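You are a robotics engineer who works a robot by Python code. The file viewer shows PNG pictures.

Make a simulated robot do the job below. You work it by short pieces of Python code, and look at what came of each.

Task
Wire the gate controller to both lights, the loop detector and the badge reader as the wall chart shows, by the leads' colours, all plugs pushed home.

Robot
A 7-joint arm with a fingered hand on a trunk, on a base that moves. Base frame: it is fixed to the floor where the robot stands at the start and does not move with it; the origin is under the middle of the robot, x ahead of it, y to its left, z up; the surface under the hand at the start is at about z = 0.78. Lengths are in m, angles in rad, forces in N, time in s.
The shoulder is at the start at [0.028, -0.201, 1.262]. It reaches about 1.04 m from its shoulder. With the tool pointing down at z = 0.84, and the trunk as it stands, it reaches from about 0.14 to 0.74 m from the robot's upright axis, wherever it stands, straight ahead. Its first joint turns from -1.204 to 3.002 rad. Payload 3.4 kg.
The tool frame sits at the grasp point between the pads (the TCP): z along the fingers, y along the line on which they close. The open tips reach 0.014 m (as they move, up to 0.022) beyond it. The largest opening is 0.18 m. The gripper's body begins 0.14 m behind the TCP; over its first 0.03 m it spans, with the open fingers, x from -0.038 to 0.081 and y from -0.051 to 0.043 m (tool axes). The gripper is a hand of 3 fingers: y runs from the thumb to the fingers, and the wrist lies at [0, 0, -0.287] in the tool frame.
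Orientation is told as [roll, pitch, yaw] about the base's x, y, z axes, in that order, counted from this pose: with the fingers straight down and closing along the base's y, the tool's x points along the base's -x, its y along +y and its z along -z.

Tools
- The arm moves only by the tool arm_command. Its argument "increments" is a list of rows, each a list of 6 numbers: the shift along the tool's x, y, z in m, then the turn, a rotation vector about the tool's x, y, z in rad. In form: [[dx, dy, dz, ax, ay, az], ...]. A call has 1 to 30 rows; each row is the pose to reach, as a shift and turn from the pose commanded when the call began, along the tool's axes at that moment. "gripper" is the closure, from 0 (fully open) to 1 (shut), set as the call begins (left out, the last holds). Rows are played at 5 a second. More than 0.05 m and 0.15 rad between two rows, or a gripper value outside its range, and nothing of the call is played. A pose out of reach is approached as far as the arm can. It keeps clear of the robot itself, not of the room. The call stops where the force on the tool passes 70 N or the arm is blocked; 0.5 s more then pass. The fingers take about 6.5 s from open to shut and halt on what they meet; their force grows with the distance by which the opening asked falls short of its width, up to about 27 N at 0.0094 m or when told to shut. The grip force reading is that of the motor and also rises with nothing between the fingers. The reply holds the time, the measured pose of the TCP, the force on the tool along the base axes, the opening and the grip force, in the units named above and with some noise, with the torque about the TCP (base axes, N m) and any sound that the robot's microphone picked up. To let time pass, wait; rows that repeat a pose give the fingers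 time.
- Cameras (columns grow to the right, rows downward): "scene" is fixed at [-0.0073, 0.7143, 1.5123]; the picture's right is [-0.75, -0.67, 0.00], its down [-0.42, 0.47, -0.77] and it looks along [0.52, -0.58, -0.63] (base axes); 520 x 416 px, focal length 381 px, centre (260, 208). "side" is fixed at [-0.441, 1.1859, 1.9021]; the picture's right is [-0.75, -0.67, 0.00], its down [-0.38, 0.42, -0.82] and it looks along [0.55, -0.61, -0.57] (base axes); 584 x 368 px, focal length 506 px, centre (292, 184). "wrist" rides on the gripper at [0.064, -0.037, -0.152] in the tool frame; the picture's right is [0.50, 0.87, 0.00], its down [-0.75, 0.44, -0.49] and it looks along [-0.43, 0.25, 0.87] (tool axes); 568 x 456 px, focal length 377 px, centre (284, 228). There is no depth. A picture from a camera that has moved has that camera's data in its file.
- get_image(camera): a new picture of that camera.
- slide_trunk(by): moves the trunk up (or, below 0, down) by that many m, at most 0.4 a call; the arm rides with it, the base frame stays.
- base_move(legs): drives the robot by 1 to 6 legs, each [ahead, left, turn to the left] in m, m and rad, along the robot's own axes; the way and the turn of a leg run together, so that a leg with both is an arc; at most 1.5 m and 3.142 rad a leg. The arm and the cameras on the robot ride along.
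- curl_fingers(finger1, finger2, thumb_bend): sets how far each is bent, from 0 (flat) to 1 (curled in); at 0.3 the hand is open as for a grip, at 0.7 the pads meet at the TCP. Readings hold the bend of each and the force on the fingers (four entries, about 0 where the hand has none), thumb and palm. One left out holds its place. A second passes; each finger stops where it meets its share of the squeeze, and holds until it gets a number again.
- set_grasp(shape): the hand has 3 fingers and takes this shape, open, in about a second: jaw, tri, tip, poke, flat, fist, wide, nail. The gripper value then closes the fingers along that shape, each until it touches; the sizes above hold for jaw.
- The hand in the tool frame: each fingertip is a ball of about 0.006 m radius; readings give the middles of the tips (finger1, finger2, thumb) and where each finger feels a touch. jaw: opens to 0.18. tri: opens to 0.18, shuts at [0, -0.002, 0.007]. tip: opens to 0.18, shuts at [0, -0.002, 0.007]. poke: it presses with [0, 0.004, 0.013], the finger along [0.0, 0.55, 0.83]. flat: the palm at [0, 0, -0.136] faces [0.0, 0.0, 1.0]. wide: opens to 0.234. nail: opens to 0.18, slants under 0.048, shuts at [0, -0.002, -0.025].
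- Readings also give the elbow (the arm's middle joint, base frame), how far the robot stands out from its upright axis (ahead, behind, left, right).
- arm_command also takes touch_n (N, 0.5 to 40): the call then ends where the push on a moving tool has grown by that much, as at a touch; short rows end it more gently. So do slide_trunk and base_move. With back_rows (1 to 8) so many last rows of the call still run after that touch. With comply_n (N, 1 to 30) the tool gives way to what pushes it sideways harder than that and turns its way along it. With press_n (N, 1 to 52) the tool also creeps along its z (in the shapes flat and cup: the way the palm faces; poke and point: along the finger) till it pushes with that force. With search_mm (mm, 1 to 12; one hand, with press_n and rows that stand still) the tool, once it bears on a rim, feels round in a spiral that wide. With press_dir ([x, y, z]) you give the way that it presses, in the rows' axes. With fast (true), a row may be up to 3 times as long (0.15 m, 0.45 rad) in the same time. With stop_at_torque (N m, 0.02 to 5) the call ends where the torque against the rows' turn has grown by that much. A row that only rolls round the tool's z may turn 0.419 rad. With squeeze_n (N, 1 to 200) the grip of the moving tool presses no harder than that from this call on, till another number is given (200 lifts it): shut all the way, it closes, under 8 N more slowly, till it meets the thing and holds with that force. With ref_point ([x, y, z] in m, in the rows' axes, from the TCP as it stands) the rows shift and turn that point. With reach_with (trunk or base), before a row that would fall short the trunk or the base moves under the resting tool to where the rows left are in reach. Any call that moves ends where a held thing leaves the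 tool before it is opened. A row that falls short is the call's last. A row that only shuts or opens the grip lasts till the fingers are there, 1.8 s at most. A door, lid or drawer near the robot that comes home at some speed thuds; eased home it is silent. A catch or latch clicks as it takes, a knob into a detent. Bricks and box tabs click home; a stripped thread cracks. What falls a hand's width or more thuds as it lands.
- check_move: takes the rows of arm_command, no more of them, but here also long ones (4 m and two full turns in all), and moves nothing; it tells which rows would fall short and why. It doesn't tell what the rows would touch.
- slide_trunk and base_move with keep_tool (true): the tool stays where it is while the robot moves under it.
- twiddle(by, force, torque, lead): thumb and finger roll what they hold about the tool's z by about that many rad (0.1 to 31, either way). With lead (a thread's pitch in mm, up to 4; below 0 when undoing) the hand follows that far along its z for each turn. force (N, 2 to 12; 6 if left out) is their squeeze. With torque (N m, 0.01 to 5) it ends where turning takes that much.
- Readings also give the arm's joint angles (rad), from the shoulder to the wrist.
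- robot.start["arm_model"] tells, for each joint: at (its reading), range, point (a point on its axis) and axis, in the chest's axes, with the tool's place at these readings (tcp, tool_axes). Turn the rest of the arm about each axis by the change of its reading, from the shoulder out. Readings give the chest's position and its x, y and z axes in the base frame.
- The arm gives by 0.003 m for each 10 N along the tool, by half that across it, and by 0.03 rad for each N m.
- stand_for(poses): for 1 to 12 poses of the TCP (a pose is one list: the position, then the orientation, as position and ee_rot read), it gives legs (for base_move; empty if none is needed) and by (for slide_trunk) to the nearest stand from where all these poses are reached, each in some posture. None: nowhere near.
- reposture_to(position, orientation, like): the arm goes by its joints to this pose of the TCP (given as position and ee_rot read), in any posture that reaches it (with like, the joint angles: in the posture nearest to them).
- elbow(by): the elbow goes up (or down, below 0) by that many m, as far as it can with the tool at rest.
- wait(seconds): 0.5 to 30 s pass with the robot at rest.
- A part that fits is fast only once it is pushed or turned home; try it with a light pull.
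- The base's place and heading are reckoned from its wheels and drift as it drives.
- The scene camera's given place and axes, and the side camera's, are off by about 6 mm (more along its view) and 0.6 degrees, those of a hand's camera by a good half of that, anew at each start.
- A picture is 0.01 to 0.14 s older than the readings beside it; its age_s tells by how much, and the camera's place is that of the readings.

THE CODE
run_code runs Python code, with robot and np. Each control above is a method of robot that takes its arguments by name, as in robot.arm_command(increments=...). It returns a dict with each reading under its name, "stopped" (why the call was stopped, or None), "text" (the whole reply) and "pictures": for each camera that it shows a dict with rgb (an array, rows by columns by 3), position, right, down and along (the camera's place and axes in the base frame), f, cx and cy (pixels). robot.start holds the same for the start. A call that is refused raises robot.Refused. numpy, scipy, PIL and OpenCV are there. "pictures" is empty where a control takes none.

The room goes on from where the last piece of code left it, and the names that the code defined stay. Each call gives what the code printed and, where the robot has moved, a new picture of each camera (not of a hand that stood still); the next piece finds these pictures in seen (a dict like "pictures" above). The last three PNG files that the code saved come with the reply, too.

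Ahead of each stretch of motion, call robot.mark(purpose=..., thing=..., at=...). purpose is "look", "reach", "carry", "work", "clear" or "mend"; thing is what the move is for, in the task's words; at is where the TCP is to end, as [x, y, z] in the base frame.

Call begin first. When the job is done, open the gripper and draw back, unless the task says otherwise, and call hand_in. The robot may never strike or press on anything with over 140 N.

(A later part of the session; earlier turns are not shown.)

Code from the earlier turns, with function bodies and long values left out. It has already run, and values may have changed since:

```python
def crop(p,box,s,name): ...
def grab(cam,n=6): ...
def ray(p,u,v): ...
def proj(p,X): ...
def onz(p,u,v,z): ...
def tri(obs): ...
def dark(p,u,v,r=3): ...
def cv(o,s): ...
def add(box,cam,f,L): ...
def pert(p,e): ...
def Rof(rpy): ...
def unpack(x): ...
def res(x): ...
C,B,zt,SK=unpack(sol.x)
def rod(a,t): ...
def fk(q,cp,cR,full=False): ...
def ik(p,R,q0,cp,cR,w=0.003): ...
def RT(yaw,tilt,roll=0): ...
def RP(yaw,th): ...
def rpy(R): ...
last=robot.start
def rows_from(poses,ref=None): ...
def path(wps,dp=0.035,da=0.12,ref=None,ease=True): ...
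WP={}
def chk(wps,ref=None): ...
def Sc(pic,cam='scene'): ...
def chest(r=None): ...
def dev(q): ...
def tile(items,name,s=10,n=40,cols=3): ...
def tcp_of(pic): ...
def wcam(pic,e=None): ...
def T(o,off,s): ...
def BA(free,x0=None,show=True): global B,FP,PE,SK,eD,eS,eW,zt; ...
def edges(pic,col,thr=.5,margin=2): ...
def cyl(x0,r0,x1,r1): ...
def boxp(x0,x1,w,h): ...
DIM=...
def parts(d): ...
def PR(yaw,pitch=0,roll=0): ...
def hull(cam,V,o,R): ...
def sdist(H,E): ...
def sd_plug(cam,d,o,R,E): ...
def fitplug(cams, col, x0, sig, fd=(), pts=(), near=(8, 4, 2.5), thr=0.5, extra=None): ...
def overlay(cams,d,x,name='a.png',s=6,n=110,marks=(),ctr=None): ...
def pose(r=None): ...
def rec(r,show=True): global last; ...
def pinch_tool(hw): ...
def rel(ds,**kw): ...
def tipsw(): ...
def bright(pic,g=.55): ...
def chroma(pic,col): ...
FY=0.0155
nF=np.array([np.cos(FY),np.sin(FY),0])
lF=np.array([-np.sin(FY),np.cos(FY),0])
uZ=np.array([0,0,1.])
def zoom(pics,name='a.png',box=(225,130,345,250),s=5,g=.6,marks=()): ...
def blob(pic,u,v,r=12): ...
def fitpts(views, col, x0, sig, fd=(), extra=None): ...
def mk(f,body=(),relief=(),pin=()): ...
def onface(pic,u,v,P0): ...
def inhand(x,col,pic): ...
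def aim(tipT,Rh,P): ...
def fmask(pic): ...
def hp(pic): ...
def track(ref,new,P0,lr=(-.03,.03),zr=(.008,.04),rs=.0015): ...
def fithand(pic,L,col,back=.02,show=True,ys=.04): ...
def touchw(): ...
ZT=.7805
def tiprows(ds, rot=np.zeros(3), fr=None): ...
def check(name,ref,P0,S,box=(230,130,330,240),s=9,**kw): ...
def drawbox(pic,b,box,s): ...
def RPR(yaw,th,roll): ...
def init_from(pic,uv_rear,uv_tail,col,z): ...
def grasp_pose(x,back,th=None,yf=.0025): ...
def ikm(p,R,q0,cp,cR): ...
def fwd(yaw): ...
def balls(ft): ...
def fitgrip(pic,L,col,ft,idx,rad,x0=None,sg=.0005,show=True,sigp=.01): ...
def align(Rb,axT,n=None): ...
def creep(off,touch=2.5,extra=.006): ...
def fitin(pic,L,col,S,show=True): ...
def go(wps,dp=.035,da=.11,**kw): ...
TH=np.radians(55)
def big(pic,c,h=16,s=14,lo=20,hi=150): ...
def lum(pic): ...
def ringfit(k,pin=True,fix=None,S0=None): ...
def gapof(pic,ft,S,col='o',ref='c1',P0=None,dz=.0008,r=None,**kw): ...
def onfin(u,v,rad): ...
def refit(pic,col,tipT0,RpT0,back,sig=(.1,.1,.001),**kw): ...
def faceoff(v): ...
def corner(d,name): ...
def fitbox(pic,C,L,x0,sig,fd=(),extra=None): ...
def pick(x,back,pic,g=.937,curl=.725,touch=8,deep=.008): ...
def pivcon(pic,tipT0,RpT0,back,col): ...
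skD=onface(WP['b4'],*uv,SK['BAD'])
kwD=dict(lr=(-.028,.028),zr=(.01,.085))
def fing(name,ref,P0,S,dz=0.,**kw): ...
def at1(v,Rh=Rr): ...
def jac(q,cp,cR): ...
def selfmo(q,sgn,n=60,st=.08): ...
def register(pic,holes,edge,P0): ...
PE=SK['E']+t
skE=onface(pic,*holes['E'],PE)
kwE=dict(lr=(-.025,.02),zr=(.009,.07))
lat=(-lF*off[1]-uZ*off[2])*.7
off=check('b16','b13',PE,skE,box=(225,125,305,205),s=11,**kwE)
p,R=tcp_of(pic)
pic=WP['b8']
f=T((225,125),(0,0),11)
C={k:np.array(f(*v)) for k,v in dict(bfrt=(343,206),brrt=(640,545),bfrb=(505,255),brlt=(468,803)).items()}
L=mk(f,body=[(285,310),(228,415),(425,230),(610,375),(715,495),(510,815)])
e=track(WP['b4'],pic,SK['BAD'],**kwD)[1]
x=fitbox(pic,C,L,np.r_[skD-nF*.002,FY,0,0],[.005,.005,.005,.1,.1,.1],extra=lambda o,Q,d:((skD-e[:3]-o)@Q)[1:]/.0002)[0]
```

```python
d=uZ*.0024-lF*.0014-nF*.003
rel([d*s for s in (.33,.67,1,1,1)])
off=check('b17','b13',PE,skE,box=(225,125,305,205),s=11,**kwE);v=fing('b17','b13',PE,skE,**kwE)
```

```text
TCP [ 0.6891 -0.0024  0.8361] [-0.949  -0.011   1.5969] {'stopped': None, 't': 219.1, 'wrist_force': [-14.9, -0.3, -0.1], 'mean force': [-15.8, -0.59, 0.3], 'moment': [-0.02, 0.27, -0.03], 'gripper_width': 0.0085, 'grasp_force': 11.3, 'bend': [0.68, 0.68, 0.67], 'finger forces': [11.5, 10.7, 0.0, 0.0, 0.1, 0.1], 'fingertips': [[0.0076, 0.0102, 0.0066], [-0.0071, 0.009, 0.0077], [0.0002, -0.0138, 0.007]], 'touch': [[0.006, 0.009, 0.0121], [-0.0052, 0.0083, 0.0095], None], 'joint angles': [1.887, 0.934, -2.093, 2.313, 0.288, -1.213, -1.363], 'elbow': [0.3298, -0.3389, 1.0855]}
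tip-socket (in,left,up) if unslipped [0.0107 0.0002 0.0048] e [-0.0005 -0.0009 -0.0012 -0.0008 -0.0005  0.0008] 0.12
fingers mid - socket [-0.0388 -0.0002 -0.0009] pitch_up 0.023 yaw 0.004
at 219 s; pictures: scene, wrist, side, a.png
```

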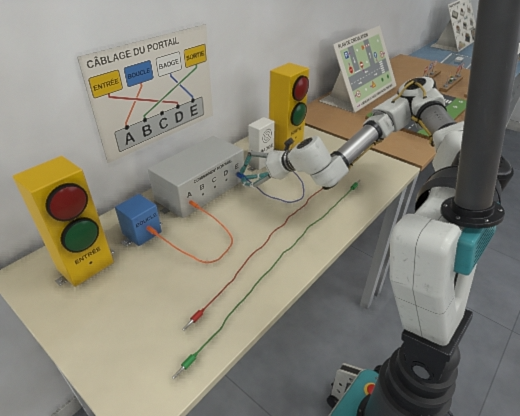

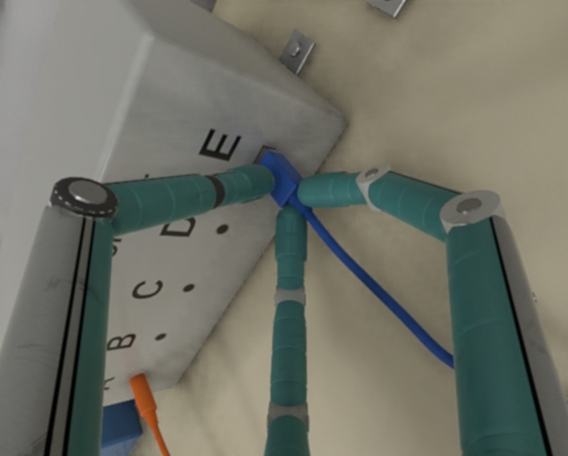

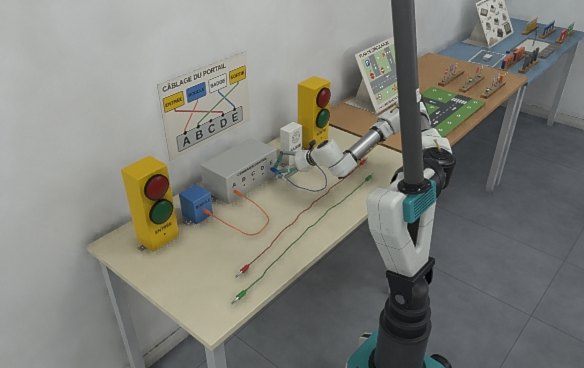

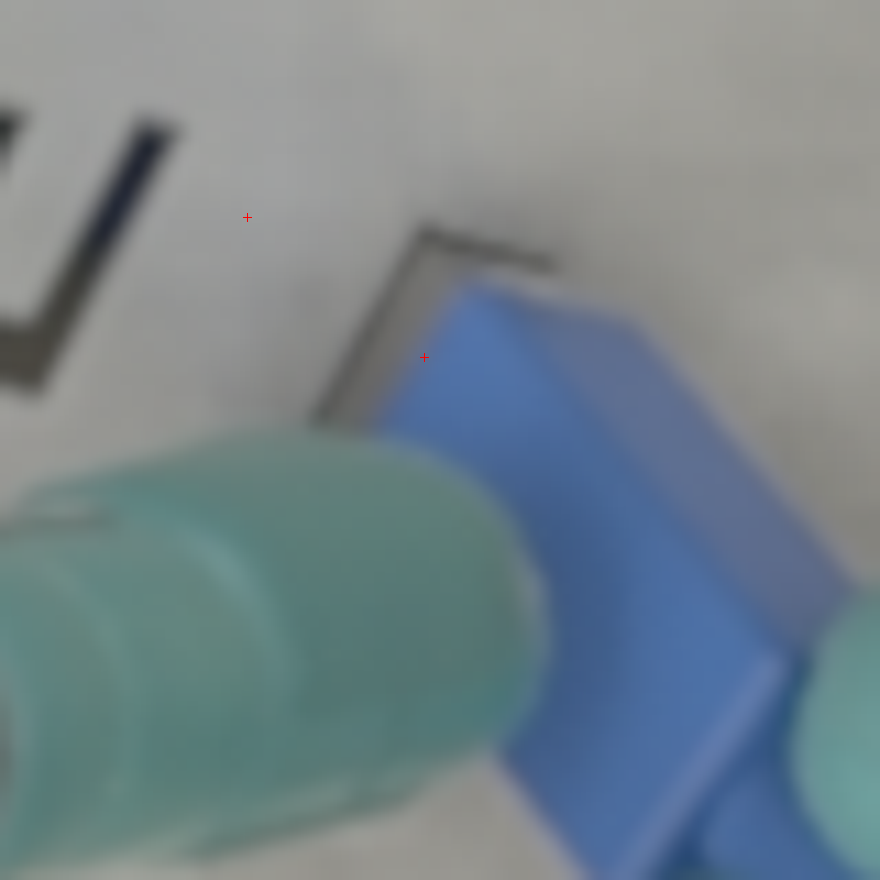

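```python
d=uZ*.0012-lF*.0008
rel([d*.7+nF*.002,d+nF*.004,d+nF*.006,d+nF*.006,d+nF*.006])
off=check('b18','b13',PE,skE,box=(225,125,305,205),s=11,**kwE);v=fing('b18','b13',PE,skE,**kwE)
```

```text
TCP [ 0.6922 -0.0043  0.8376] [-0.9446 -0.0127  1.5957] {'stopped': None, 't': 220.2, 'wrist_force': [-19.9, -0.2, 0.8], 'mean force': [-19.27, -1.07, 0.7], 'moment': [0.02, 0.31, 0.02], 'gripper_width': 0.0081, 'grasp_force': 13.1, 'bend': [0.68, 0.68, 0.67], 'finger forces': [12.7, 13.2, 0.0, 0.1, 0.0, 0.1], 'fingertips': [[0.0076, 0.0102, 0.0066], [-0.0071, 0.009, 0.0077], [0.0002, -0.0138, 0.007]], 'touch': [[0.006, 0.01, 0.0124], [-0.0074, 0.0092, 0.0122], None], 'joint angles': [1.89, 0.934, -2.089, 2.299, 0.3, -1.201, -1.372], 'elbow': [0.3357, -0.3422, 1.0855], 'heard': 'snap'}
tip-socket (in,left,up) if unslipped [ 0.0159 -0.0011  0.0057] e [ 0.0016 -0.0001 -0.0015 -0.0006 -0.0007  0.0003] 0.12
fingers mid - socket [-0.0337 -0.0014  0.0003] pitch_up -0.007 yaw 0.04
at 220 s; pictures: scene, wrist, side, a.png
```

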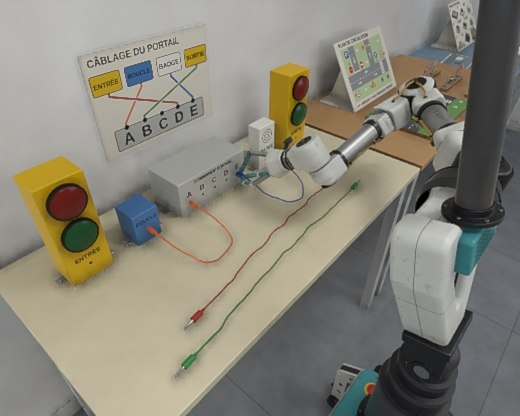

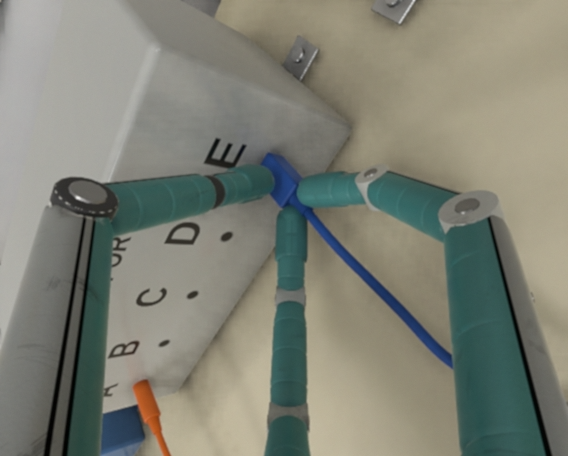

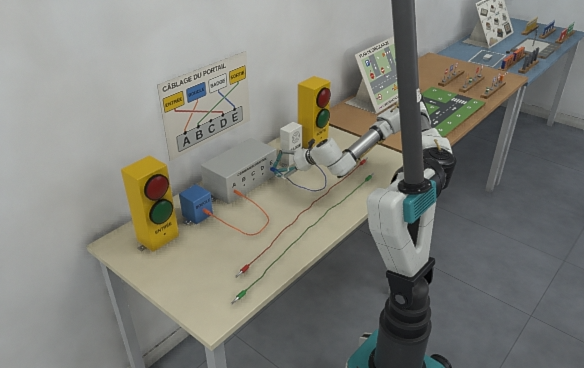

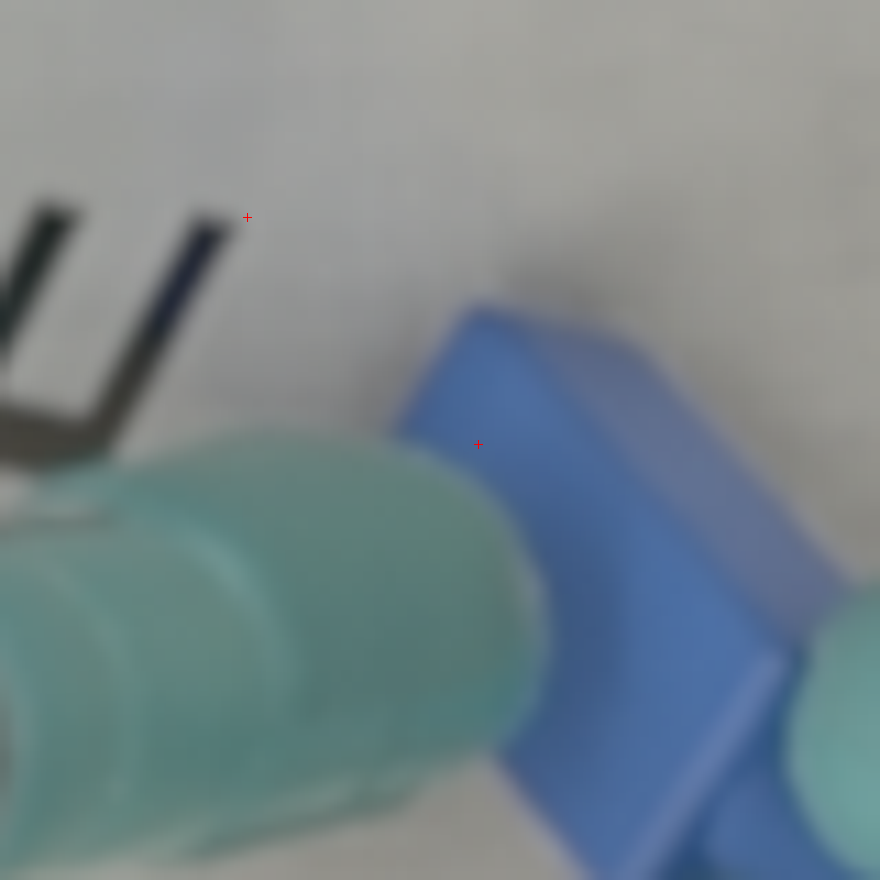

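```python
b_=-uZ*.006-nF*.015+lF*.0017
rel([b_*s for s in (.25,.5,.75,1)]+[b_-nF*.003]*3)
off=check('b19','b13',PE,skE,box=(225,125,305,205),s=11,**kwE);v=fing('b19','b13',PE,skE,**kwE)
sc=grab('scene',12);sd=grab('side',12);crop(sc,(130,130,390,390),4,'b.png');crop(sd,(190,120,410,320),5,'c.png')
```

```text
TCP [ 0.6871 -0.0059  0.8311] [-0.9636 -0.0107  1.5911] {'stopped': None, 't': 221.7, 'wrist_force': [5.2, 0.5, 0.8], 'mean force': [4.9, 0.27, 0.88], 'moment': [0.03, -0.02, -0.02], 'gripper_width': 0.0019, 'grasp_force': 4.9, 'bend': [0.7, 0.69, 0.67], 'finger forces': [4.6, 5.0, 0.0, 0.1, 0.0, 0.1], 'fingertips': [[0.0066, 0.0023, 0.0073], [-0.008, 0.0022, 0.0066], [0.0002, -0.0138, 0.007]], 'touch': [[0.0033, 0.0041, 0.007], [-0.0034, 0.0018, 0.0081], None], 'joint angles': [1.866, 0.942, -2.094, 2.321, 0.244, -1.23, -1.349], 'elbow': [0.3322, -0.3421, 1.0815]}
tip-socket (in,left,up) if unslipped [ 0.0089 -0.0017  0.0015] e [-0.0004  0.0011 -0.0002 -0.0008 -0.0006 -0.0001] 0.13
fingers mid - socket [-0.0365 -0.0008  0.0013] pitch_up -0.036 yaw 0.021
at 222 s; pictures: scene, wrist, side, a.png, b.png, c.png
```

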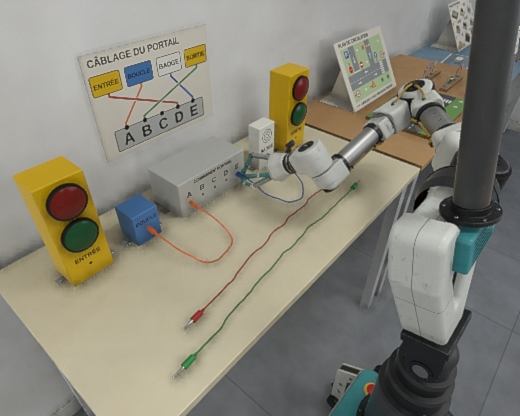

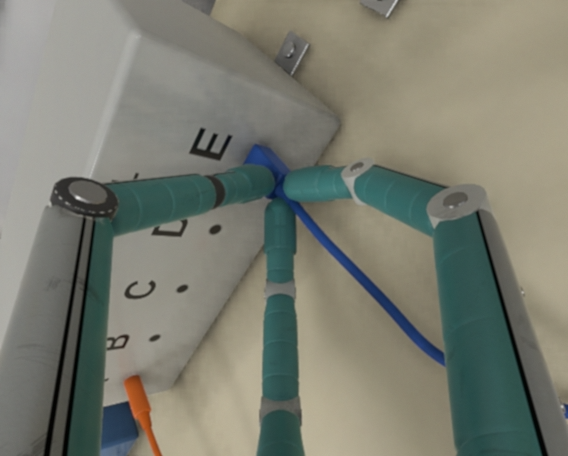

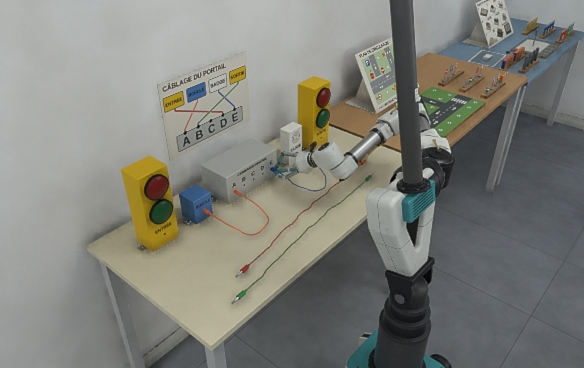

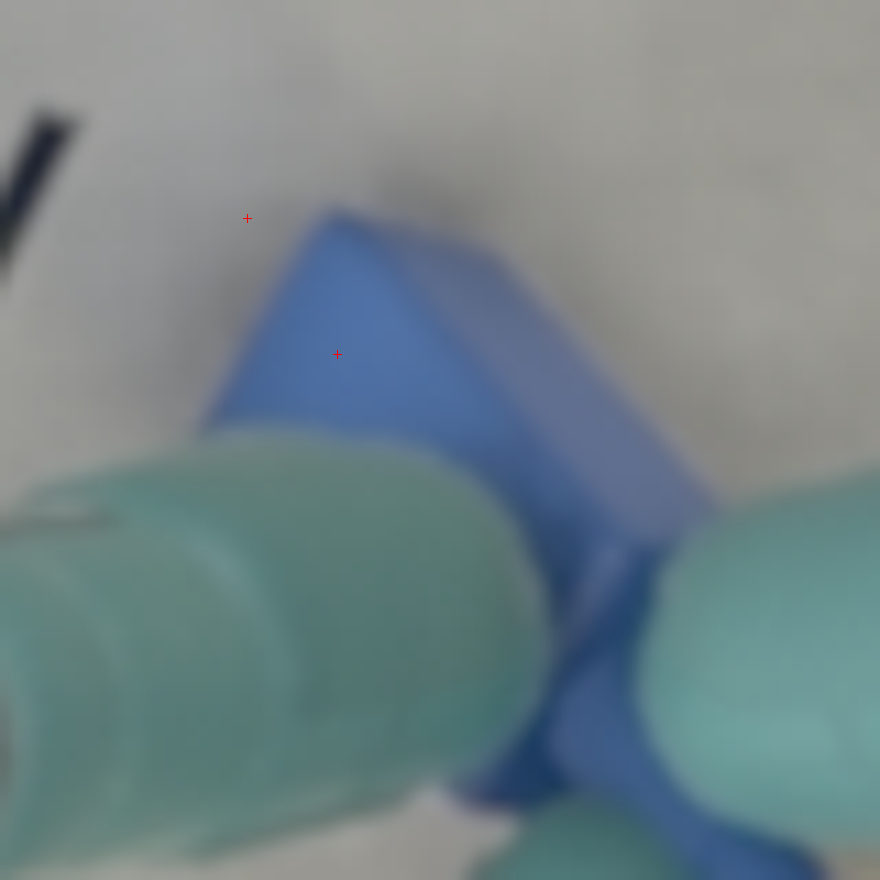

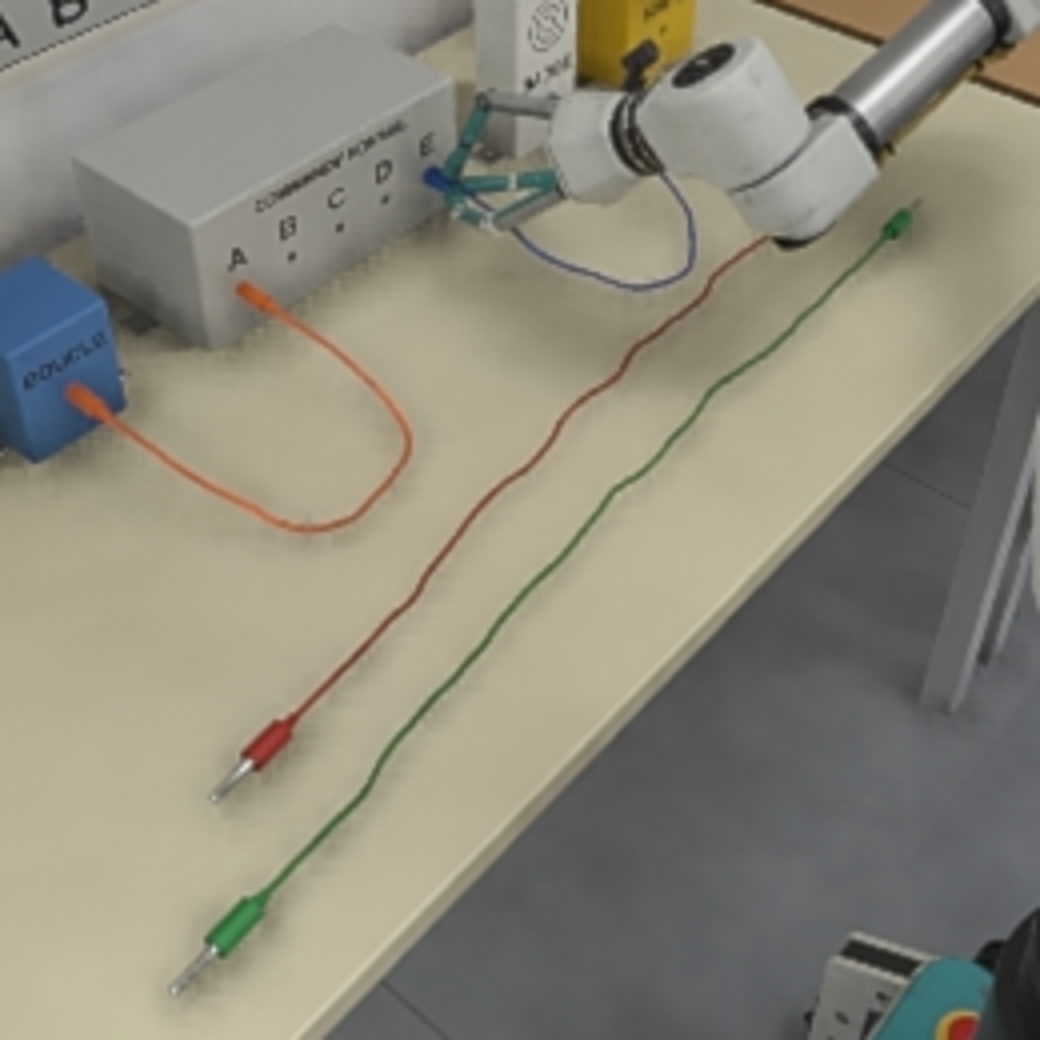

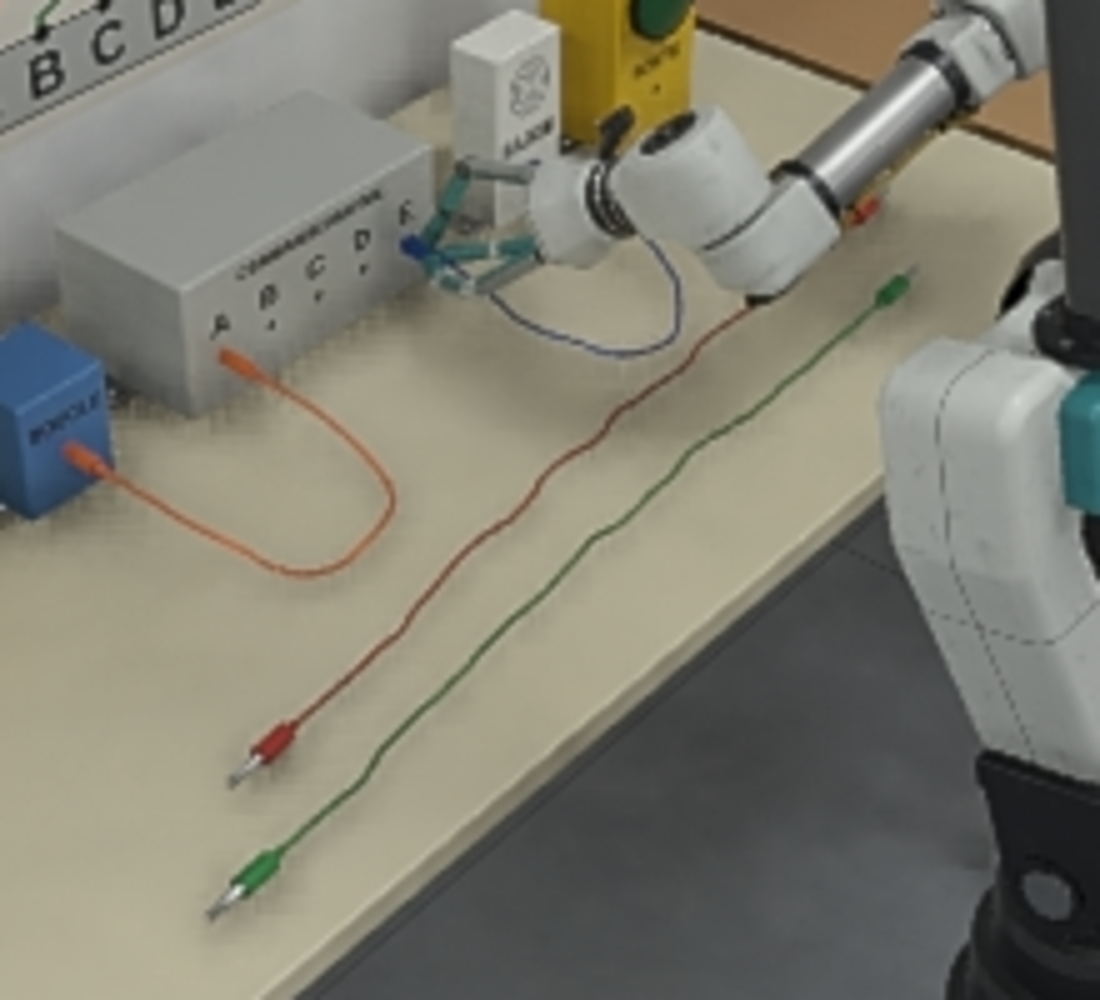

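```python
z=ZT+.0075;f=T((130,130),(0,0),4)
def fixfit(col,ctr,tip,cams=None,fd=()):
    a=onz(Sc(sc),*ctr,z);b=onz(Sc(sc),*tip,z);yw=np.arctan2(*(b-a)[1::-1]);print(a,b,yw,np.linalg.norm(b-a))
    return fitplug(cams or [Sc(sc),Sc(sd,'side')],col,np.r_[a+.013*np.array([np.cos(yw),np.sin(yw),0]),yw,0,0],[.005,.005,.0003,.03,.01,.001],near=(3,2,1.5),fd=fd)
xr,dr=fixfit('r',f(268,744),f(213,798),fd=('L','r'));overlay([Sc(sc),Sc(sd,'side')],dr,xr,s=12,n=50)
pg,Rg=grasp_pose(xr,.031);print(pg,rpy(Rg))
cp,cR=chest();sh=np.array([0,.15,0]);q0=np.array(last['joint angles']);p,R=pose()
q0,e=ik(p+uZ*.045-nF*.02+sh,R,q0,cp+sh,cR);print(q0,e)
pre=pg-Rg[:,2]*.02+uZ*.06
q1,e=ik(pre,Rg,np.array([1.7,.9,-1.85,1.95,-.7,.6,-1.3]),cp+sh,cR);print(q1,e)
for s in np.linspace(0,1,9):
    a,A,ps,_=fk(q0+(q1-q0)*s,cp+sh,cR,True);print(np.round(a,3),np.round(A[:,2],2),np.round(ps[3],2),np.round(ps[5],2))
def chain(q,cur,seq,sh):
    for n,P,yw in seq:
        if n=='base': sh=sh+P;cur=(cur[0]+P,cur[1]);continue
        nx=(np.array(P),RP(yw,TH));em=0;m6=9
        for w in path([nx],dp=.04,da=.12,ref=cur):
            q,e=ik(*w,q,cp+sh,cR);em=max(em,e);m6=min(m6,abs(q[5]))
        cur=nx;print(' ',n,np.round(q,2),round(em,4),round(e,4),round(m6,2),np.round(fk(q,cp+sh,cR,True)[2][3],2))
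chain(q1,(pre,Rg),[('rL',pg,xr[3]),('w',(.53,.5,.83),.9),('ENT',(.635,.52,.83),0),('ENT2',(.69,.52,.83),0),('rR',(.49,-.1,.797),-1.5),('w',(.58,-.02,.83),-.7),('D',(.645,.048,.83),0),('gR',(.427,-.225,.797),-1.5),('base',np.array([0,-.15,0]),0),('w',(.56,-.35,.83),-.7),('SOR0',(.65,-.322,.83),0),('SOR',(.69,-.322,.83),0),('w',(.58,-.05,.88),1.2),('gL',(.37,.27,.797),1.65),('w',(.55,.2,.83),.8),('B',(.645,.148,.83),0)],sh)
```

```text
[0.4304 0.4338 0.788 ] [0.4265 0.4768 0.788 ] 1.6622195423623123 0.04311859373118674
fit [0.4291 0.4439 0.788  1.6679 0.0003 0.    ] bias -0.34 {'L': np.float64(0.0201), 'r': np.float64(0.0063)} n [44, 22] rms 0.31 sd [0.0004 0.0005 0.0003 0.0202 0.0099 0.001 ]
[0.4329 0.4092 0.7973] [-0.9599  0.     -3.0445]
[ 1.947   1.0064 -2.0654  2.4171  0.3378 -1.2602 -1.4   ] 1.024586713169018e-05
[ 1.8987  0.9023 -1.9616  2.113  -0.8468  0.5125 -1.0279] 4.203825207379854e-05
[0.667 0.144 0.876] [ 0.82  0.02 -0.57] [ 0.31 -0.2   1.1 ] [0.43 0.14 1.04]
[0.68 0.21 0.91] [ 0.85  0.24 -0.47] [ 0.32 -0.2   1.1 ] [0.44 0.14 1.04]
[0.673 0.273 0.942] [ 0.82  0.45 -0.36] [ 0.32 -0.2   1.1 ] [0.44 0.14 1.05]
[0.648 0.328 0.966] [ 0.72  0.63 -0.28] [ 0.33 -0.19  1.1 ] [0.44 0.15 1.05]
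[0.609 0.373 0.977] [ 0.58  0.78 -0.25] [ 0.33 -0.19  1.1 ] [0.44 0.15 1.05]
[0.562 0.404 0.972] [ 0.4   0.88 -0.26] [ 0.33 -0.19  1.1 ] [0.45 0.15 1.05]
[0.514 0.419 0.95 ] [ 0.22  0.92 -0.32] [ 0.34 -0.18  1.1 ] [0.45 0.15 1.04]
[0.469 0.415 0.914] [ 0.06  0.9  -0.43] [ 0.34 -0.18  1.09] [0.45 0.16 1.04]
[0.435 0.393 0.869] [-0.08  0.82 -0.57] [ 0.35 -0.18  1.09] [0.46 0.16 1.03]
  rL [ 1.76  0.83 -2.    2.06 -0.9   0.41 -1.1 ] 0.0 0.0 0.41 [ 0.36 -0.16  1.06]
  w [ 2.3   0.19 -2.5   2.26 -0.12 -0.73 -0.82] 0.0001 0.0 0.06 [0.43 0.05 1.24]
  ENT [ 2.3  -0.29 -2.27  1.92  0.94 -1.25 -0.67] 0.0 0.0 0.78 [0.41 0.24 1.23]
  ENT2 [ 2.26 -0.27 -2.32  1.78  0.93 -1.16 -0.76] 0.0 0.0 1.16 [0.42 0.23 1.22]
  rR [ 2.24  0.74 -2.52  2.35  1.26 -1.85 -0.1 ] 0.0 0.0 1.19 [ 0.36 -0.14  1.18]
  w [ 1.41  1.06 -1.65  2.46  0.29 -1.96 -1.13] 0.0076 0.0056 1.85 [ 0.28 -0.21  0.99]
  D [ 0.69  1.13 -0.81  2.43  0.22 -1.26 -1.94] 0.0018 0.0 1.26 [ 0.19 -0.23  0.92]
  gR [ 0.34  0.19  0.07  2.18 -0.85 -1.96 -2.2 ] 0.0006 0.0 1.31 [0.16 0.03 0.71]
  w [ 0.3   0.35  0.15  2.34 -0.2  -1.66 -2.59] 0.0 0.0 1.66 [ 0.15 -0.18  0.72]
  SOR0 [ 0.21  0.7   0.32  2.19  0.68 -1.27 -2.95] 0.0 0.0 1.27 [ 0.11 -0.3   0.79]
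  SOR [ 0.33  0.71  0.21  2.08  0.66 -1.25 -2.95] 0.0 0.0 1.25 [ 0.15 -0.3   0.8 ]
  w [-0.27  2.36 -0.26  2.09  0.71  0.68 -2.44] 0.0608 0.0 0.46 [ 0.24 -0.32  1.3 ]
  gL [-1.1   2.4   0.7   2.39 -0.09 -0.04 -1.87] 0.0031 0.0031 0.02 [ 0.38 -0.29  1.13]
  w [-1.03  2.37  0.7   2.43 -0.06 -0.7  -1.35] 0.0018 0.0 0.04 [ 0.37 -0.3   1.15]
  B [-1.1   2.52  0.92  2.38  0.37 -1.33 -1.07] 0.0414 0.0414 0.77 [ 0.41 -0.25  1.14]
at 222 s; pictures: a.png
```

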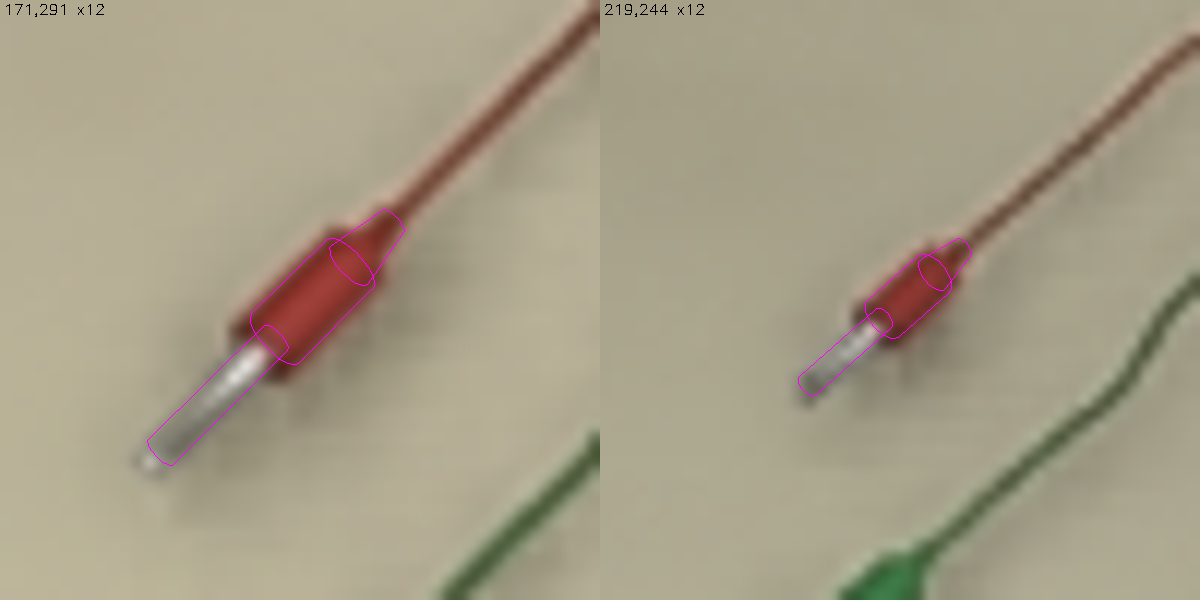

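```python
xr=np.array([.429,.447,.788,1.662,0,0]);pg,Rg=grasp_pose(xr,.031);pre=pg-Rg[:,2]*.015+uZ*.04
for sh in (np.array([-.08,.15,0]),np.array([-.08,.12,0])):
    print(sh);q0=np.array(last['joint angles'])
    q0,e=ik(p+uZ*.045-nF*.02+sh,R,q0,cp+sh,cR)
    q1,e=ik(pre,Rg,np.array([1.7,.9,-1.85,1.95,-.7,.6,-1.3]),cp+sh,cR);print(q1,e)
    for s in np.linspace(0,1,5):
        a,A,ps,_=fk(q0+(q1-q0)*s,cp+sh,cR,True);print(np.round(a,3),np.round(A[:,2],2),np.round(ps[3],2),np.round(ps[5],2))
    chain(q1,(pre,Rg),[('rL',pg,xr[3]),('w',(.53,.5,.83),.9),('ENT',(.635,.52,.83),0),('ENT2',(.69,.52,.83),0),('rR',(.49,-.1,.797),-1.5),('w',(.58,-.02,.83),-.7),('D',(.645,.048,.83),0),('gR',(.427,-.225,.797),-1.5),('base',np.array([0,-.15,0]),0),('w',(.56,-.35,.83),-.7),('SOR0',(.65,-.322,.83),0),('SOR',(.69,-.322,.83),0),('w',(.58,-.05,.88),1.2),('gL',(.37,.27,.797),1.65),('w',(.55,.2,.83),.8),('B',(.645,.148,.83),0)],sh)
```

```text
[-0.08  0.15  0.  ]
[ 1.7969  0.8046 -1.8929  1.8648 -0.7335  0.6052 -1.1941] 1.2110676609515099e-05
[0.587 0.144 0.876] [ 0.82  0.02 -0.57] [ 0.23 -0.2   1.1 ] [0.35 0.14 1.04]
[0.613 0.27  0.929] [ 0.81  0.44 -0.38] [ 0.25 -0.19  1.09] [0.38 0.14 1.04]
[0.575 0.369 0.954] [ 0.59  0.76 -0.28] [ 0.27 -0.18  1.09] [0.41 0.15 1.03]
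[0.502 0.419 0.924] [ 0.25  0.9  -0.35] [ 0.28 -0.16  1.08] [0.43 0.16 1.02]
[0.434 0.4   0.846] [-0.07  0.82 -0.57] [ 0.29 -0.15  1.07] [0.46 0.17 1.01]
  rL [ 1.71  0.76 -1.91  1.83 -0.75  0.55 -1.25] 0.0 0.0 0.55 [ 0.3  -0.14  1.04]
  w [ 2.29  0.2  -2.52  2.02 -0.21 -0.5  -0.74] 0.0 0.0 0.0 [0.35 0.05 1.24]
  ENT [ 2.33 -0.34 -2.42  1.72  0.99 -1.01 -0.73] 0.0 0.0 0.56 [0.32 0.26 1.24]
  ENT2 [ 2.26 -0.33 -2.46  1.55  1.   -0.93 -0.85] 0.0 0.0 0.93 [0.33 0.25 1.22]
  rR [ 2.23  0.62 -2.52  2.1   1.29 -1.74 -0.25] 0.0 0.0 0.97 [ 0.31 -0.1   1.19]
  w [ 2.25  0.8  -2.52  2.29  0.62 -1.54 -0.76] 0.0 0.0 1.54 [ 0.27 -0.16  1.18]
  D [ 2.22  1.04 -2.52  2.18  0.21 -0.88 -1.27] 0.0 0.0 0.88 [ 0.21 -0.22  1.14]
  gR [ 2.12  1.14 -2.41  2.23  0.87 -1.91 -0.51] 0.0 0.0 0.95 [ 0.18 -0.23  1.11]
  w [ 2.27  1.35 -2.52  2.22  0.35 -1.32 -1.21] 0.0 0.0 1.32 [ 0.11 -0.42  1.1 ]
  SOR0 [ 2.32  1.44 -2.52  1.93  0.46 -0.46 -1.88] 0.0 0.0 0.46 [ 0.08 -0.42  1.09]
  SOR [ 2.25  1.32 -2.48  1.81  0.46 -0.4  -1.8 ] 0.0 0.0 0.4 [ 0.12 -0.41  1.1 ]
  w [ 2.41  1.22 -2.52  2.24  1.21 -0.19 -2.95] 0.0979 0.0979 0.19 [ 0.14 -0.4   1.14]
  gL [ 2.17  0.64 -2.43  2.34  1.14  0.05 -2.94] 0.0941 0.0 0.02 [ 0.31 -0.26  1.17]
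  w [ 1.57  0.86 -1.74  2.28  0.42 -0.75 -2.06] 0.0001 0.0 0.05 [ 0.27 -0.31  1.01]
  B [ 1.5   0.53 -1.65  2.07  0.29 -1.52 -1.52] 0.0 0.0 0.81 [ 0.34 -0.21  0.98]
[-0.08  0.12  0.  ]
[ 1.811   0.7303 -1.9081  1.8476 -0.737   0.5585 -1.153 ] 1.7114832878420985e-05
[0.587 0.114 0.876] [ 0.82  0.02 -0.57] [ 0.23 -0.23  1.1 ] [0.35 0.11 1.04]
[0.614 0.246 0.929] [ 0.81  0.44 -0.38] [ 0.26 -0.22  1.09] [0.38 0.12 1.04]
[0.575 0.353 0.953] [ 0.59  0.76 -0.28] [ 0.28 -0.2   1.09] [0.41 0.14 1.03]
[0.501 0.41  0.923] [ 0.25  0.9  -0.35] [ 0.29 -0.18  1.08] [0.43 0.15 1.02]
[0.434 0.4   0.846] [-0.07  0.82 -0.57] [ 0.31 -0.16  1.07] [0.46 0.17 1.01]
  rL [ 1.72  0.69 -1.92  1.81 -0.76  0.5  -1.21] 0.0 0.0 0.5 [ 0.32 -0.14  1.04]
  w [ 2.31  0.1  -2.52  1.97 -0.19 -0.5  -0.66] 0.0 0.0 0.04 [0.35 0.06 1.24]
  ENT [ 2.24 -0.35 -2.34  1.63  1.   -1.09 -0.83] 0.0 0.0 0.55 [0.33 0.23 1.21]
  ENT2 [ 2.17 -0.35 -2.38  1.45  1.01 -1.01 -0.95] 0.0 0.0 1.01 [0.34 0.23 1.19]
  rR [ 2.24  0.53 -2.52  2.09  1.37 -1.72 -0.2 ] 0.0 0.0 1.05 [ 0.32 -0.1   1.2 ]
  w [ 2.26  0.7  -2.52  2.29  0.69 -1.55 -0.68] 0.0 0.0 1.55 [ 0.29 -0.16  1.19]
  D [ 2.22  0.96 -2.52  2.19  0.22 -0.93 -1.21] 0.0 0.0 0.93 [ 0.23 -0.23  1.15]
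  gR [ 2.11  1.07 -2.4   2.26  0.94 -1.94 -0.43] 0.0 0.0 1.0 [ 0.2  -0.25  1.12]
  w [ 2.25  1.28 -2.51  2.25  0.37 -1.38 -1.14] 0.0 0.0 1.38 [ 0.13 -0.44  1.11]
  SOR0 [ 2.3   1.41 -2.52  1.98  0.38 -0.51 -1.77] 0.0 0.0 0.51 [ 0.09 -0.45  1.09]
  SOR [ 2.24  1.29 -2.48  1.85  0.39 -0.45 -1.7 ] 0.0 0.0 0.45 [ 0.13 -0.44  1.11]
  w [ 2.41  1.16 -2.52  2.23  1.24 -0.16 -2.95] 0.0839 0.0839 0.16 [ 0.16 -0.42  1.16]
  gL [ 2.05  0.63 -2.29  2.31  1.06 -0.06 -2.85] 0.08 0.0 0.01 [ 0.32 -0.28  1.14]
  w [ 1.55  0.78 -1.72  2.26  0.41 -0.81 -2.03] 0.0 0.0 0.13 [ 0.29 -0.32  1.  ]
  B [ 1.49  0.45 -1.63  2.02  0.29 -1.56 -1.52] 0.0 0.0 0.87 [ 0.35 -0.21  0.97]
at 222 s; pictures: none, as the robot has not moved
```

```python
p,R=pose()
robot.mark(purpose='clear',thing='blue plug in socket E',at=[float(a) for a in p+uZ*.045-nF*.02])
rel([[0,0,0],uZ*.008-nF*.003,uZ*.028-nF*.012,uZ*.045-nF*.02],gripper=.885)
assert not last['stopped']
robot.mark(purpose='reach',thing='red lead, left plug',at=[float(a) for a in pg])
rec(robot.base_move(legs=[[-.08,.15,0]]));print(last['robot x, y, heading']);assert not last['stopped']
def jpath(pre,Rg,like,n=6):
    cp,cR=chest();q0=np.array(last['joint angles']);q1,e=ik(pre,Rg,np.array(like),cp,cR);assert e<.001
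    return [fk(q0+(q1-q0)*s,cp,cR) for s in np.linspace(0,1,n+1)[1:]]
W=jpath(pre,Rg,[1.7,.9,-1.85,1.95,-.7,.6,-1.3])
go(W+[(pg+uZ*.010,Rg)],dp=.035,da=.11)
WP['r1']=grab('wrist',20)
zoom([WP['r1']],box=(205,95,335,225),s=8,g=.6)
```

```text
TCP [ 0.6658 -0.0036  0.8754] [-0.9592 -0.0116  1.594 ] {'stopped': None, 't': 223.2, 'wrist_force': [-0.2, -0.7, 0.0], 'moment': [0.0, -0.03, 0.02], 'gripper_width': 0.0203, 'grasp_force': 0.1, 'bend': [0.65, 0.65, 0.66], 'finger forces': [0.0, 0.1, 0.1, 0.0, 0.1, 0.1], 'fingertips': [[0.0158, 0.0094, 0.0083], [-0.0151, 0.0085, 0.007], [0.0007, -0.0152, 0.0073]], 'joint angles': [1.958, 0.977, -2.075, 2.424, 0.349, -1.285, -1.382], 'elbow': [0.3191, -0.3479, 1.099]}
TCP [0.5839 0.1478 0.8748] [-0.9574 -0.0113  1.5938] {'stopped': None, 't': 225.3, 'wrist_force': [-0.1, -0.5, -0.1], 'moment': [0.01, -0.03, -0.05], 'gripper_width': 0.0203, 'grasp_force': 0.0, 'bend': [0.65, 0.65, 0.66], 'finger forces': [0.0, 0.1, 0.0, 0.0, 0.0, 0.0], 'fingertips': [[0.0158, 0.0094, 0.0083], [-0.0151, 0.0085, 0.007], [0.0007, -0.0152, 0.0073]], 'joint angles': [1.958, 0.976, -2.075, 2.424, 0.349, -1.285, -1.382], 'elbow': [0.2366, -0.1982, 1.1034]}
[-0.0841, 0.3085, 0.004]
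TCP [0.4314 0.4116 0.8064] [-0.9618 -0.0008 -3.0508] {'stopped': None, 't': 229.8, 'wrist_force': [0.0, 0.2, -0.5], 'moment': [-0.01, 0.03, 0.02], 'gripper_width': 0.0203, 'grasp_force': 0.0, 'bend': [0.65, 0.65, 0.66], 'finger forces': [0.0, 0.0, 0.0, 0.1, 0.1, 0.0], 'fingertips': [[0.0158, 0.0094, 0.0083], [-0.0151, 0.0085, 0.007], [0.0007, -0.0152, 0.0073]], 'joint angles': [2.002, 0.675, -2.304, 1.937, -0.178, 0.361, -1.705], 'elbow': [0.3122, -0.1179, 1.1249]}
at 230 s; pictures: scene, wrist, side, a.png
```

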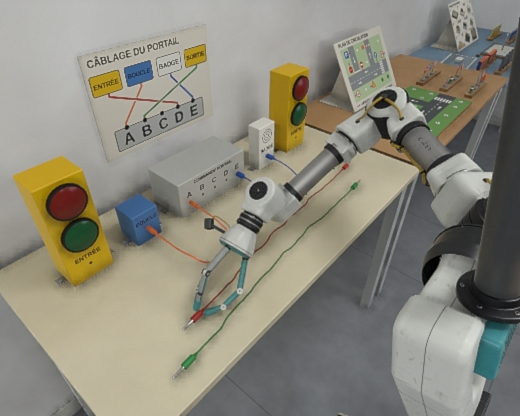

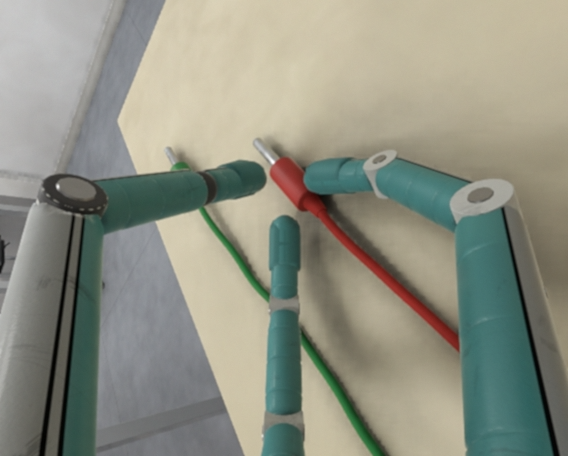

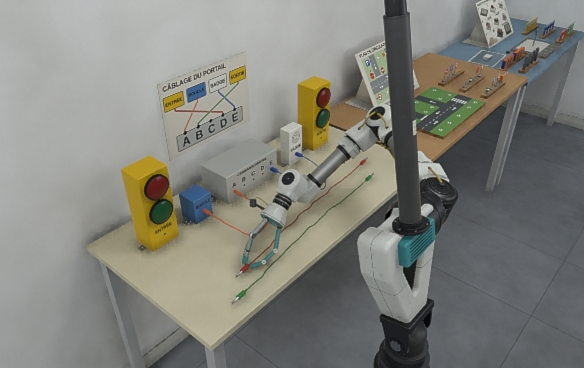

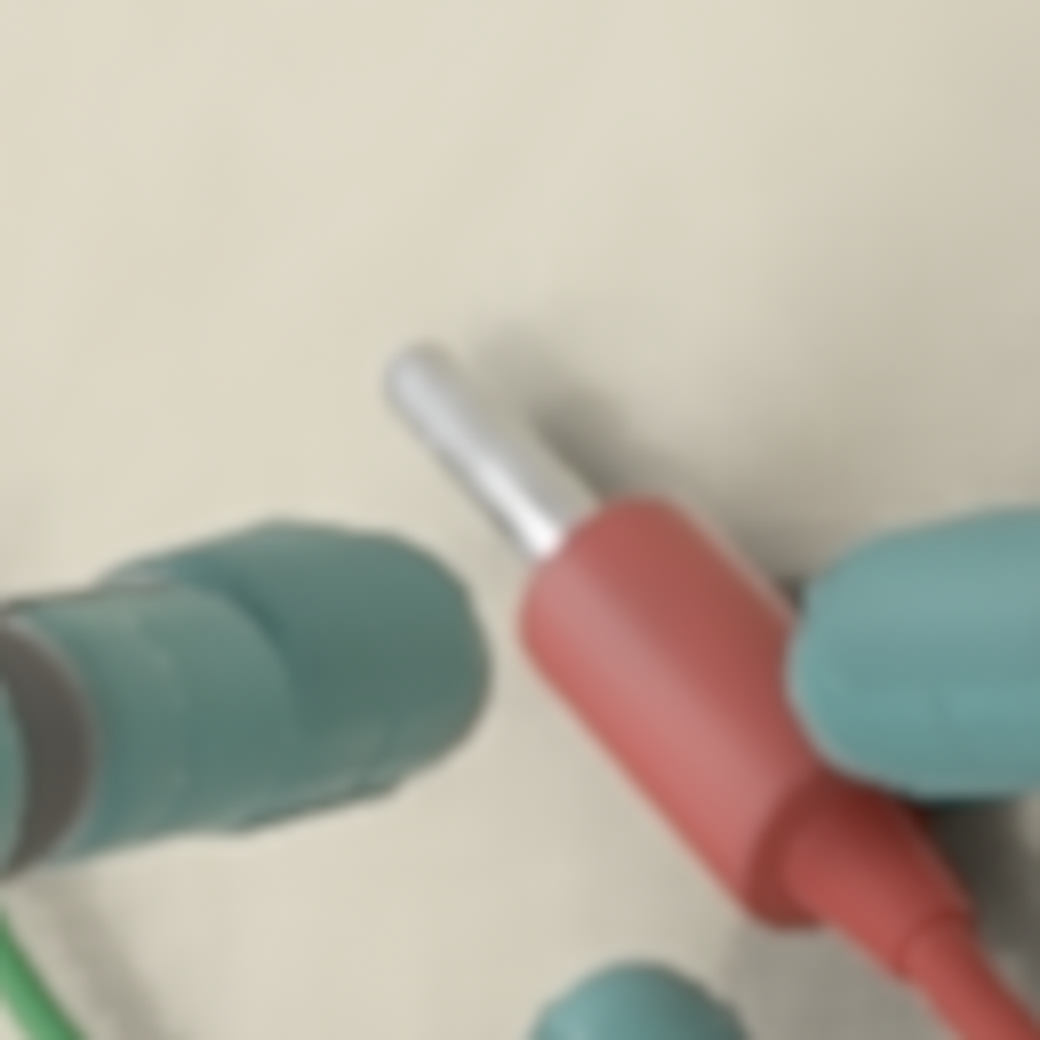

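```python
pic=WP['r1'];f=T((205,95),(0,0),8)
L=mk(f,body=[(520,612),(528,580),(565,535),(600,508),(640,496),(675,505),(720,553),(790,630),(530,652),(600,740),(670,825),(745,910),(775,927),(810,925)],relief=[(835,930),(870,955),(902,977),(925,830),(950,872),(972,915)],pin=[(386,388),(395,358),(425,343),(447,354),(405,418),(460,480),(525,555),(560,462),(592,497)])
DIM['r'].update(s0=.0051,s1=.0024,pr=.003175)
x,dr=fitpts([(wcam(pic),L)],'r',xr,[.005,.005,.005,.2,.002,.001],fd=('L','r','pl','sl','s0','s1'),extra=lambda o,R:[(o[2]-.0075-ZT+.0003)/.0001])
overlay([wcam(pic)],dr,x,s=7,n=140)
```

```text
fit [ 0.4295  0.4425  0.7877  1.6765 -0.0001  0.    ] {'L': 0.0272, 'r': 0.0069, 'pl': 0.0268, 'sl': 0.012, 's0': 0.0049, 's1': 0.0024} rms 0.42 sd [0.0001 0.0002 0.0001 0.003  0.002  0.001 ]
at 230 s; pictures: a.png
```

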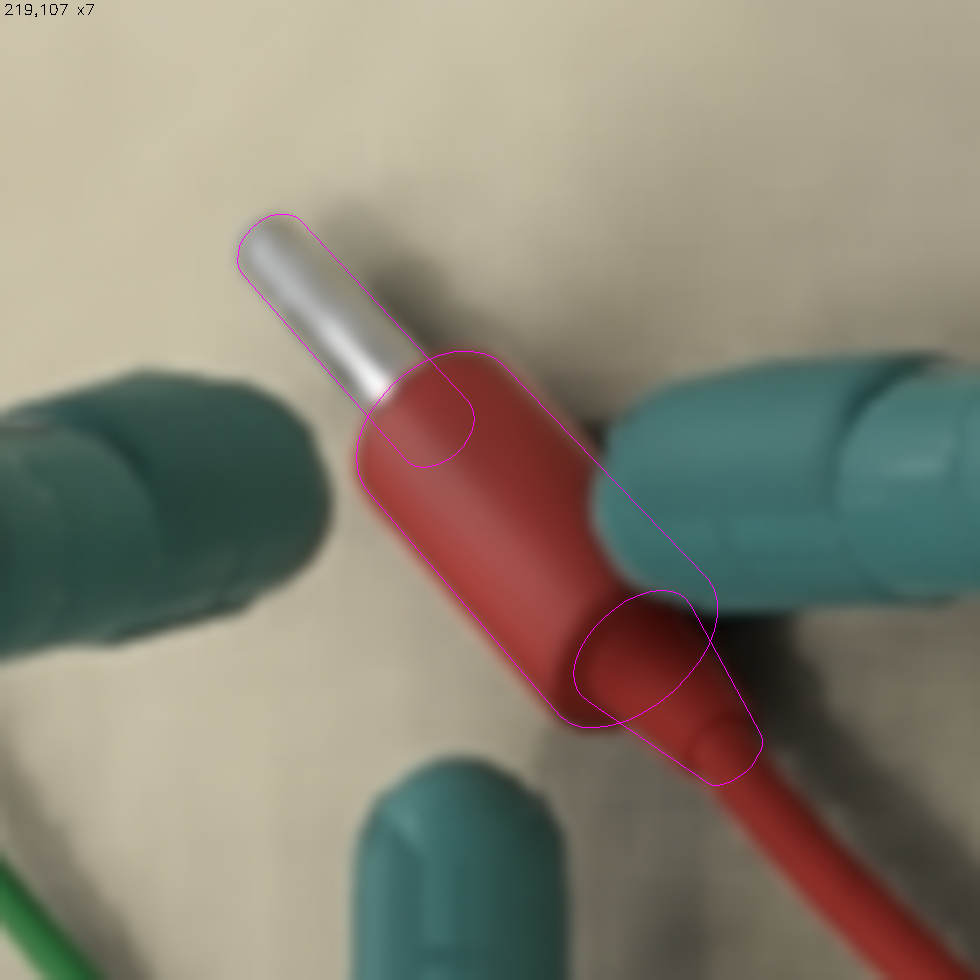

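```python
xr1,dr=fitpts([(wcam(pic),L)],'r',xr,[.005,.005,.005,.2,.002,.001],fd=('L','r','pl','sl','s0','s1'),extra=lambda o,R:[(o[2]-.007-ZT+.0003)/.0001])
DIM['r']={k:float(v) for k,v in dr.items()};DIM['g']=dict(DIM['r'])
pick(xr1,.0312,WP['r1'],g=.93,touch=7)
WP['r2']=grab('wrist',20)
zoom([WP['r2']],box=(205,95,335,225),s=8,g=.6)
```

```text
fit [ 0.4292  0.4429  0.7872  1.6765 -0.0001  0.    ] {'L': 0.0273, 'r': 0.0069, 'pl': 0.0269, 'sl': 0.012, 's0': 0.0049, 's1': 0.0025} rms 0.42 sd [0.0001 0.0002 0.0001 0.003  0.002  0.001 ]
TCP [0.4344 0.4091 0.7948] [-0.9564  0.0025 -3.0349] {'stopped': "stopped in row 12: the force on the tool changed by as much as was asked; the commanded pose now lies on the row's line, as far along as the tool got", 't': 232.9, 'wrist_force': [0.2, -0.4, 7.5], 'moment': [0.01, 0.0, -0.05], 'gripper_width': 0.0131, 'grasp_force': 0.0, 'bend': [0.67, 0.68, 0.67], 'finger forces': [3.2, 2.9, 0.1, 0.0, 0.0, 0.0], 'fingertips': [[0.011, 0.0057, 0.0074], [-0.0103, 0.0045, 0.007], [0.0004, -0.0125, 0.0069]], 'touch': [[0.018, 0.0141, 0.0072], [-0.0168, 0.0136, 0.0072], None], 'joint angles': [1.976, 0.672, -2.297, 1.904, -0.19, 0.389, -1.721], 'elbow': [0.3159, -0.1177, 1.1171], 'stopped in row 12': "the force on the tool changed by as much as was asked; the commanded pose now lies on the row's line, as far along as the tool got"}
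[[0.4451 0.413  0.7859]
 [0.4238 0.4111 0.787 ]
 [0.4334 0.4219 0.801 ]] [array([0.4526, 0.4088, 0.7792]), array([0.4179, 0.4054, 0.7795]), None]
TCP [0.4349 0.4081 0.7932] [-0.9548  0.0016 -3.034 ] {'stopped': None, 't': 233.8, 'wrist_force': [-0.3, 0.0, 0.6], 'mean force': [0.03, -0.08, 1.58], 'moment': [0.03, 0.01, 0.01], 'gripper_width': 0.0031, 'grasp_force': 6.4, 'bend': [0.69, 0.7, 0.67], 'finger forces': [6.1, 5.6, 0.0, 0.0, 1.3, 0.0], 'fingertips': [[0.0075, 0.003, 0.0065], [-0.0076, 0.002, 0.0074], [0.0, -0.0125, 0.0076]], 'touch': [[0.004, 0.002, 0.0082], [-0.0028, 0.0016, 0.0071], [0.0003, -0.0084, 0.0111]], 'joint angles': [1.972, 0.672, -2.297, 1.906, -0.192, 0.386, -1.723], 'elbow': [0.3138, -0.1156, 1.1173]}
[[0.442  0.4125 0.787 ]
 [0.4269 0.4122 0.7873]
 [0.4335 0.4215 0.799 ]] [array([0.4383, 0.4141, 0.7868]), array([0.4316, 0.4127, 0.7878]), array([0.4337, 0.422 , 0.7936])]
at 234 s; pictures: scene, wrist, side, a.png
```

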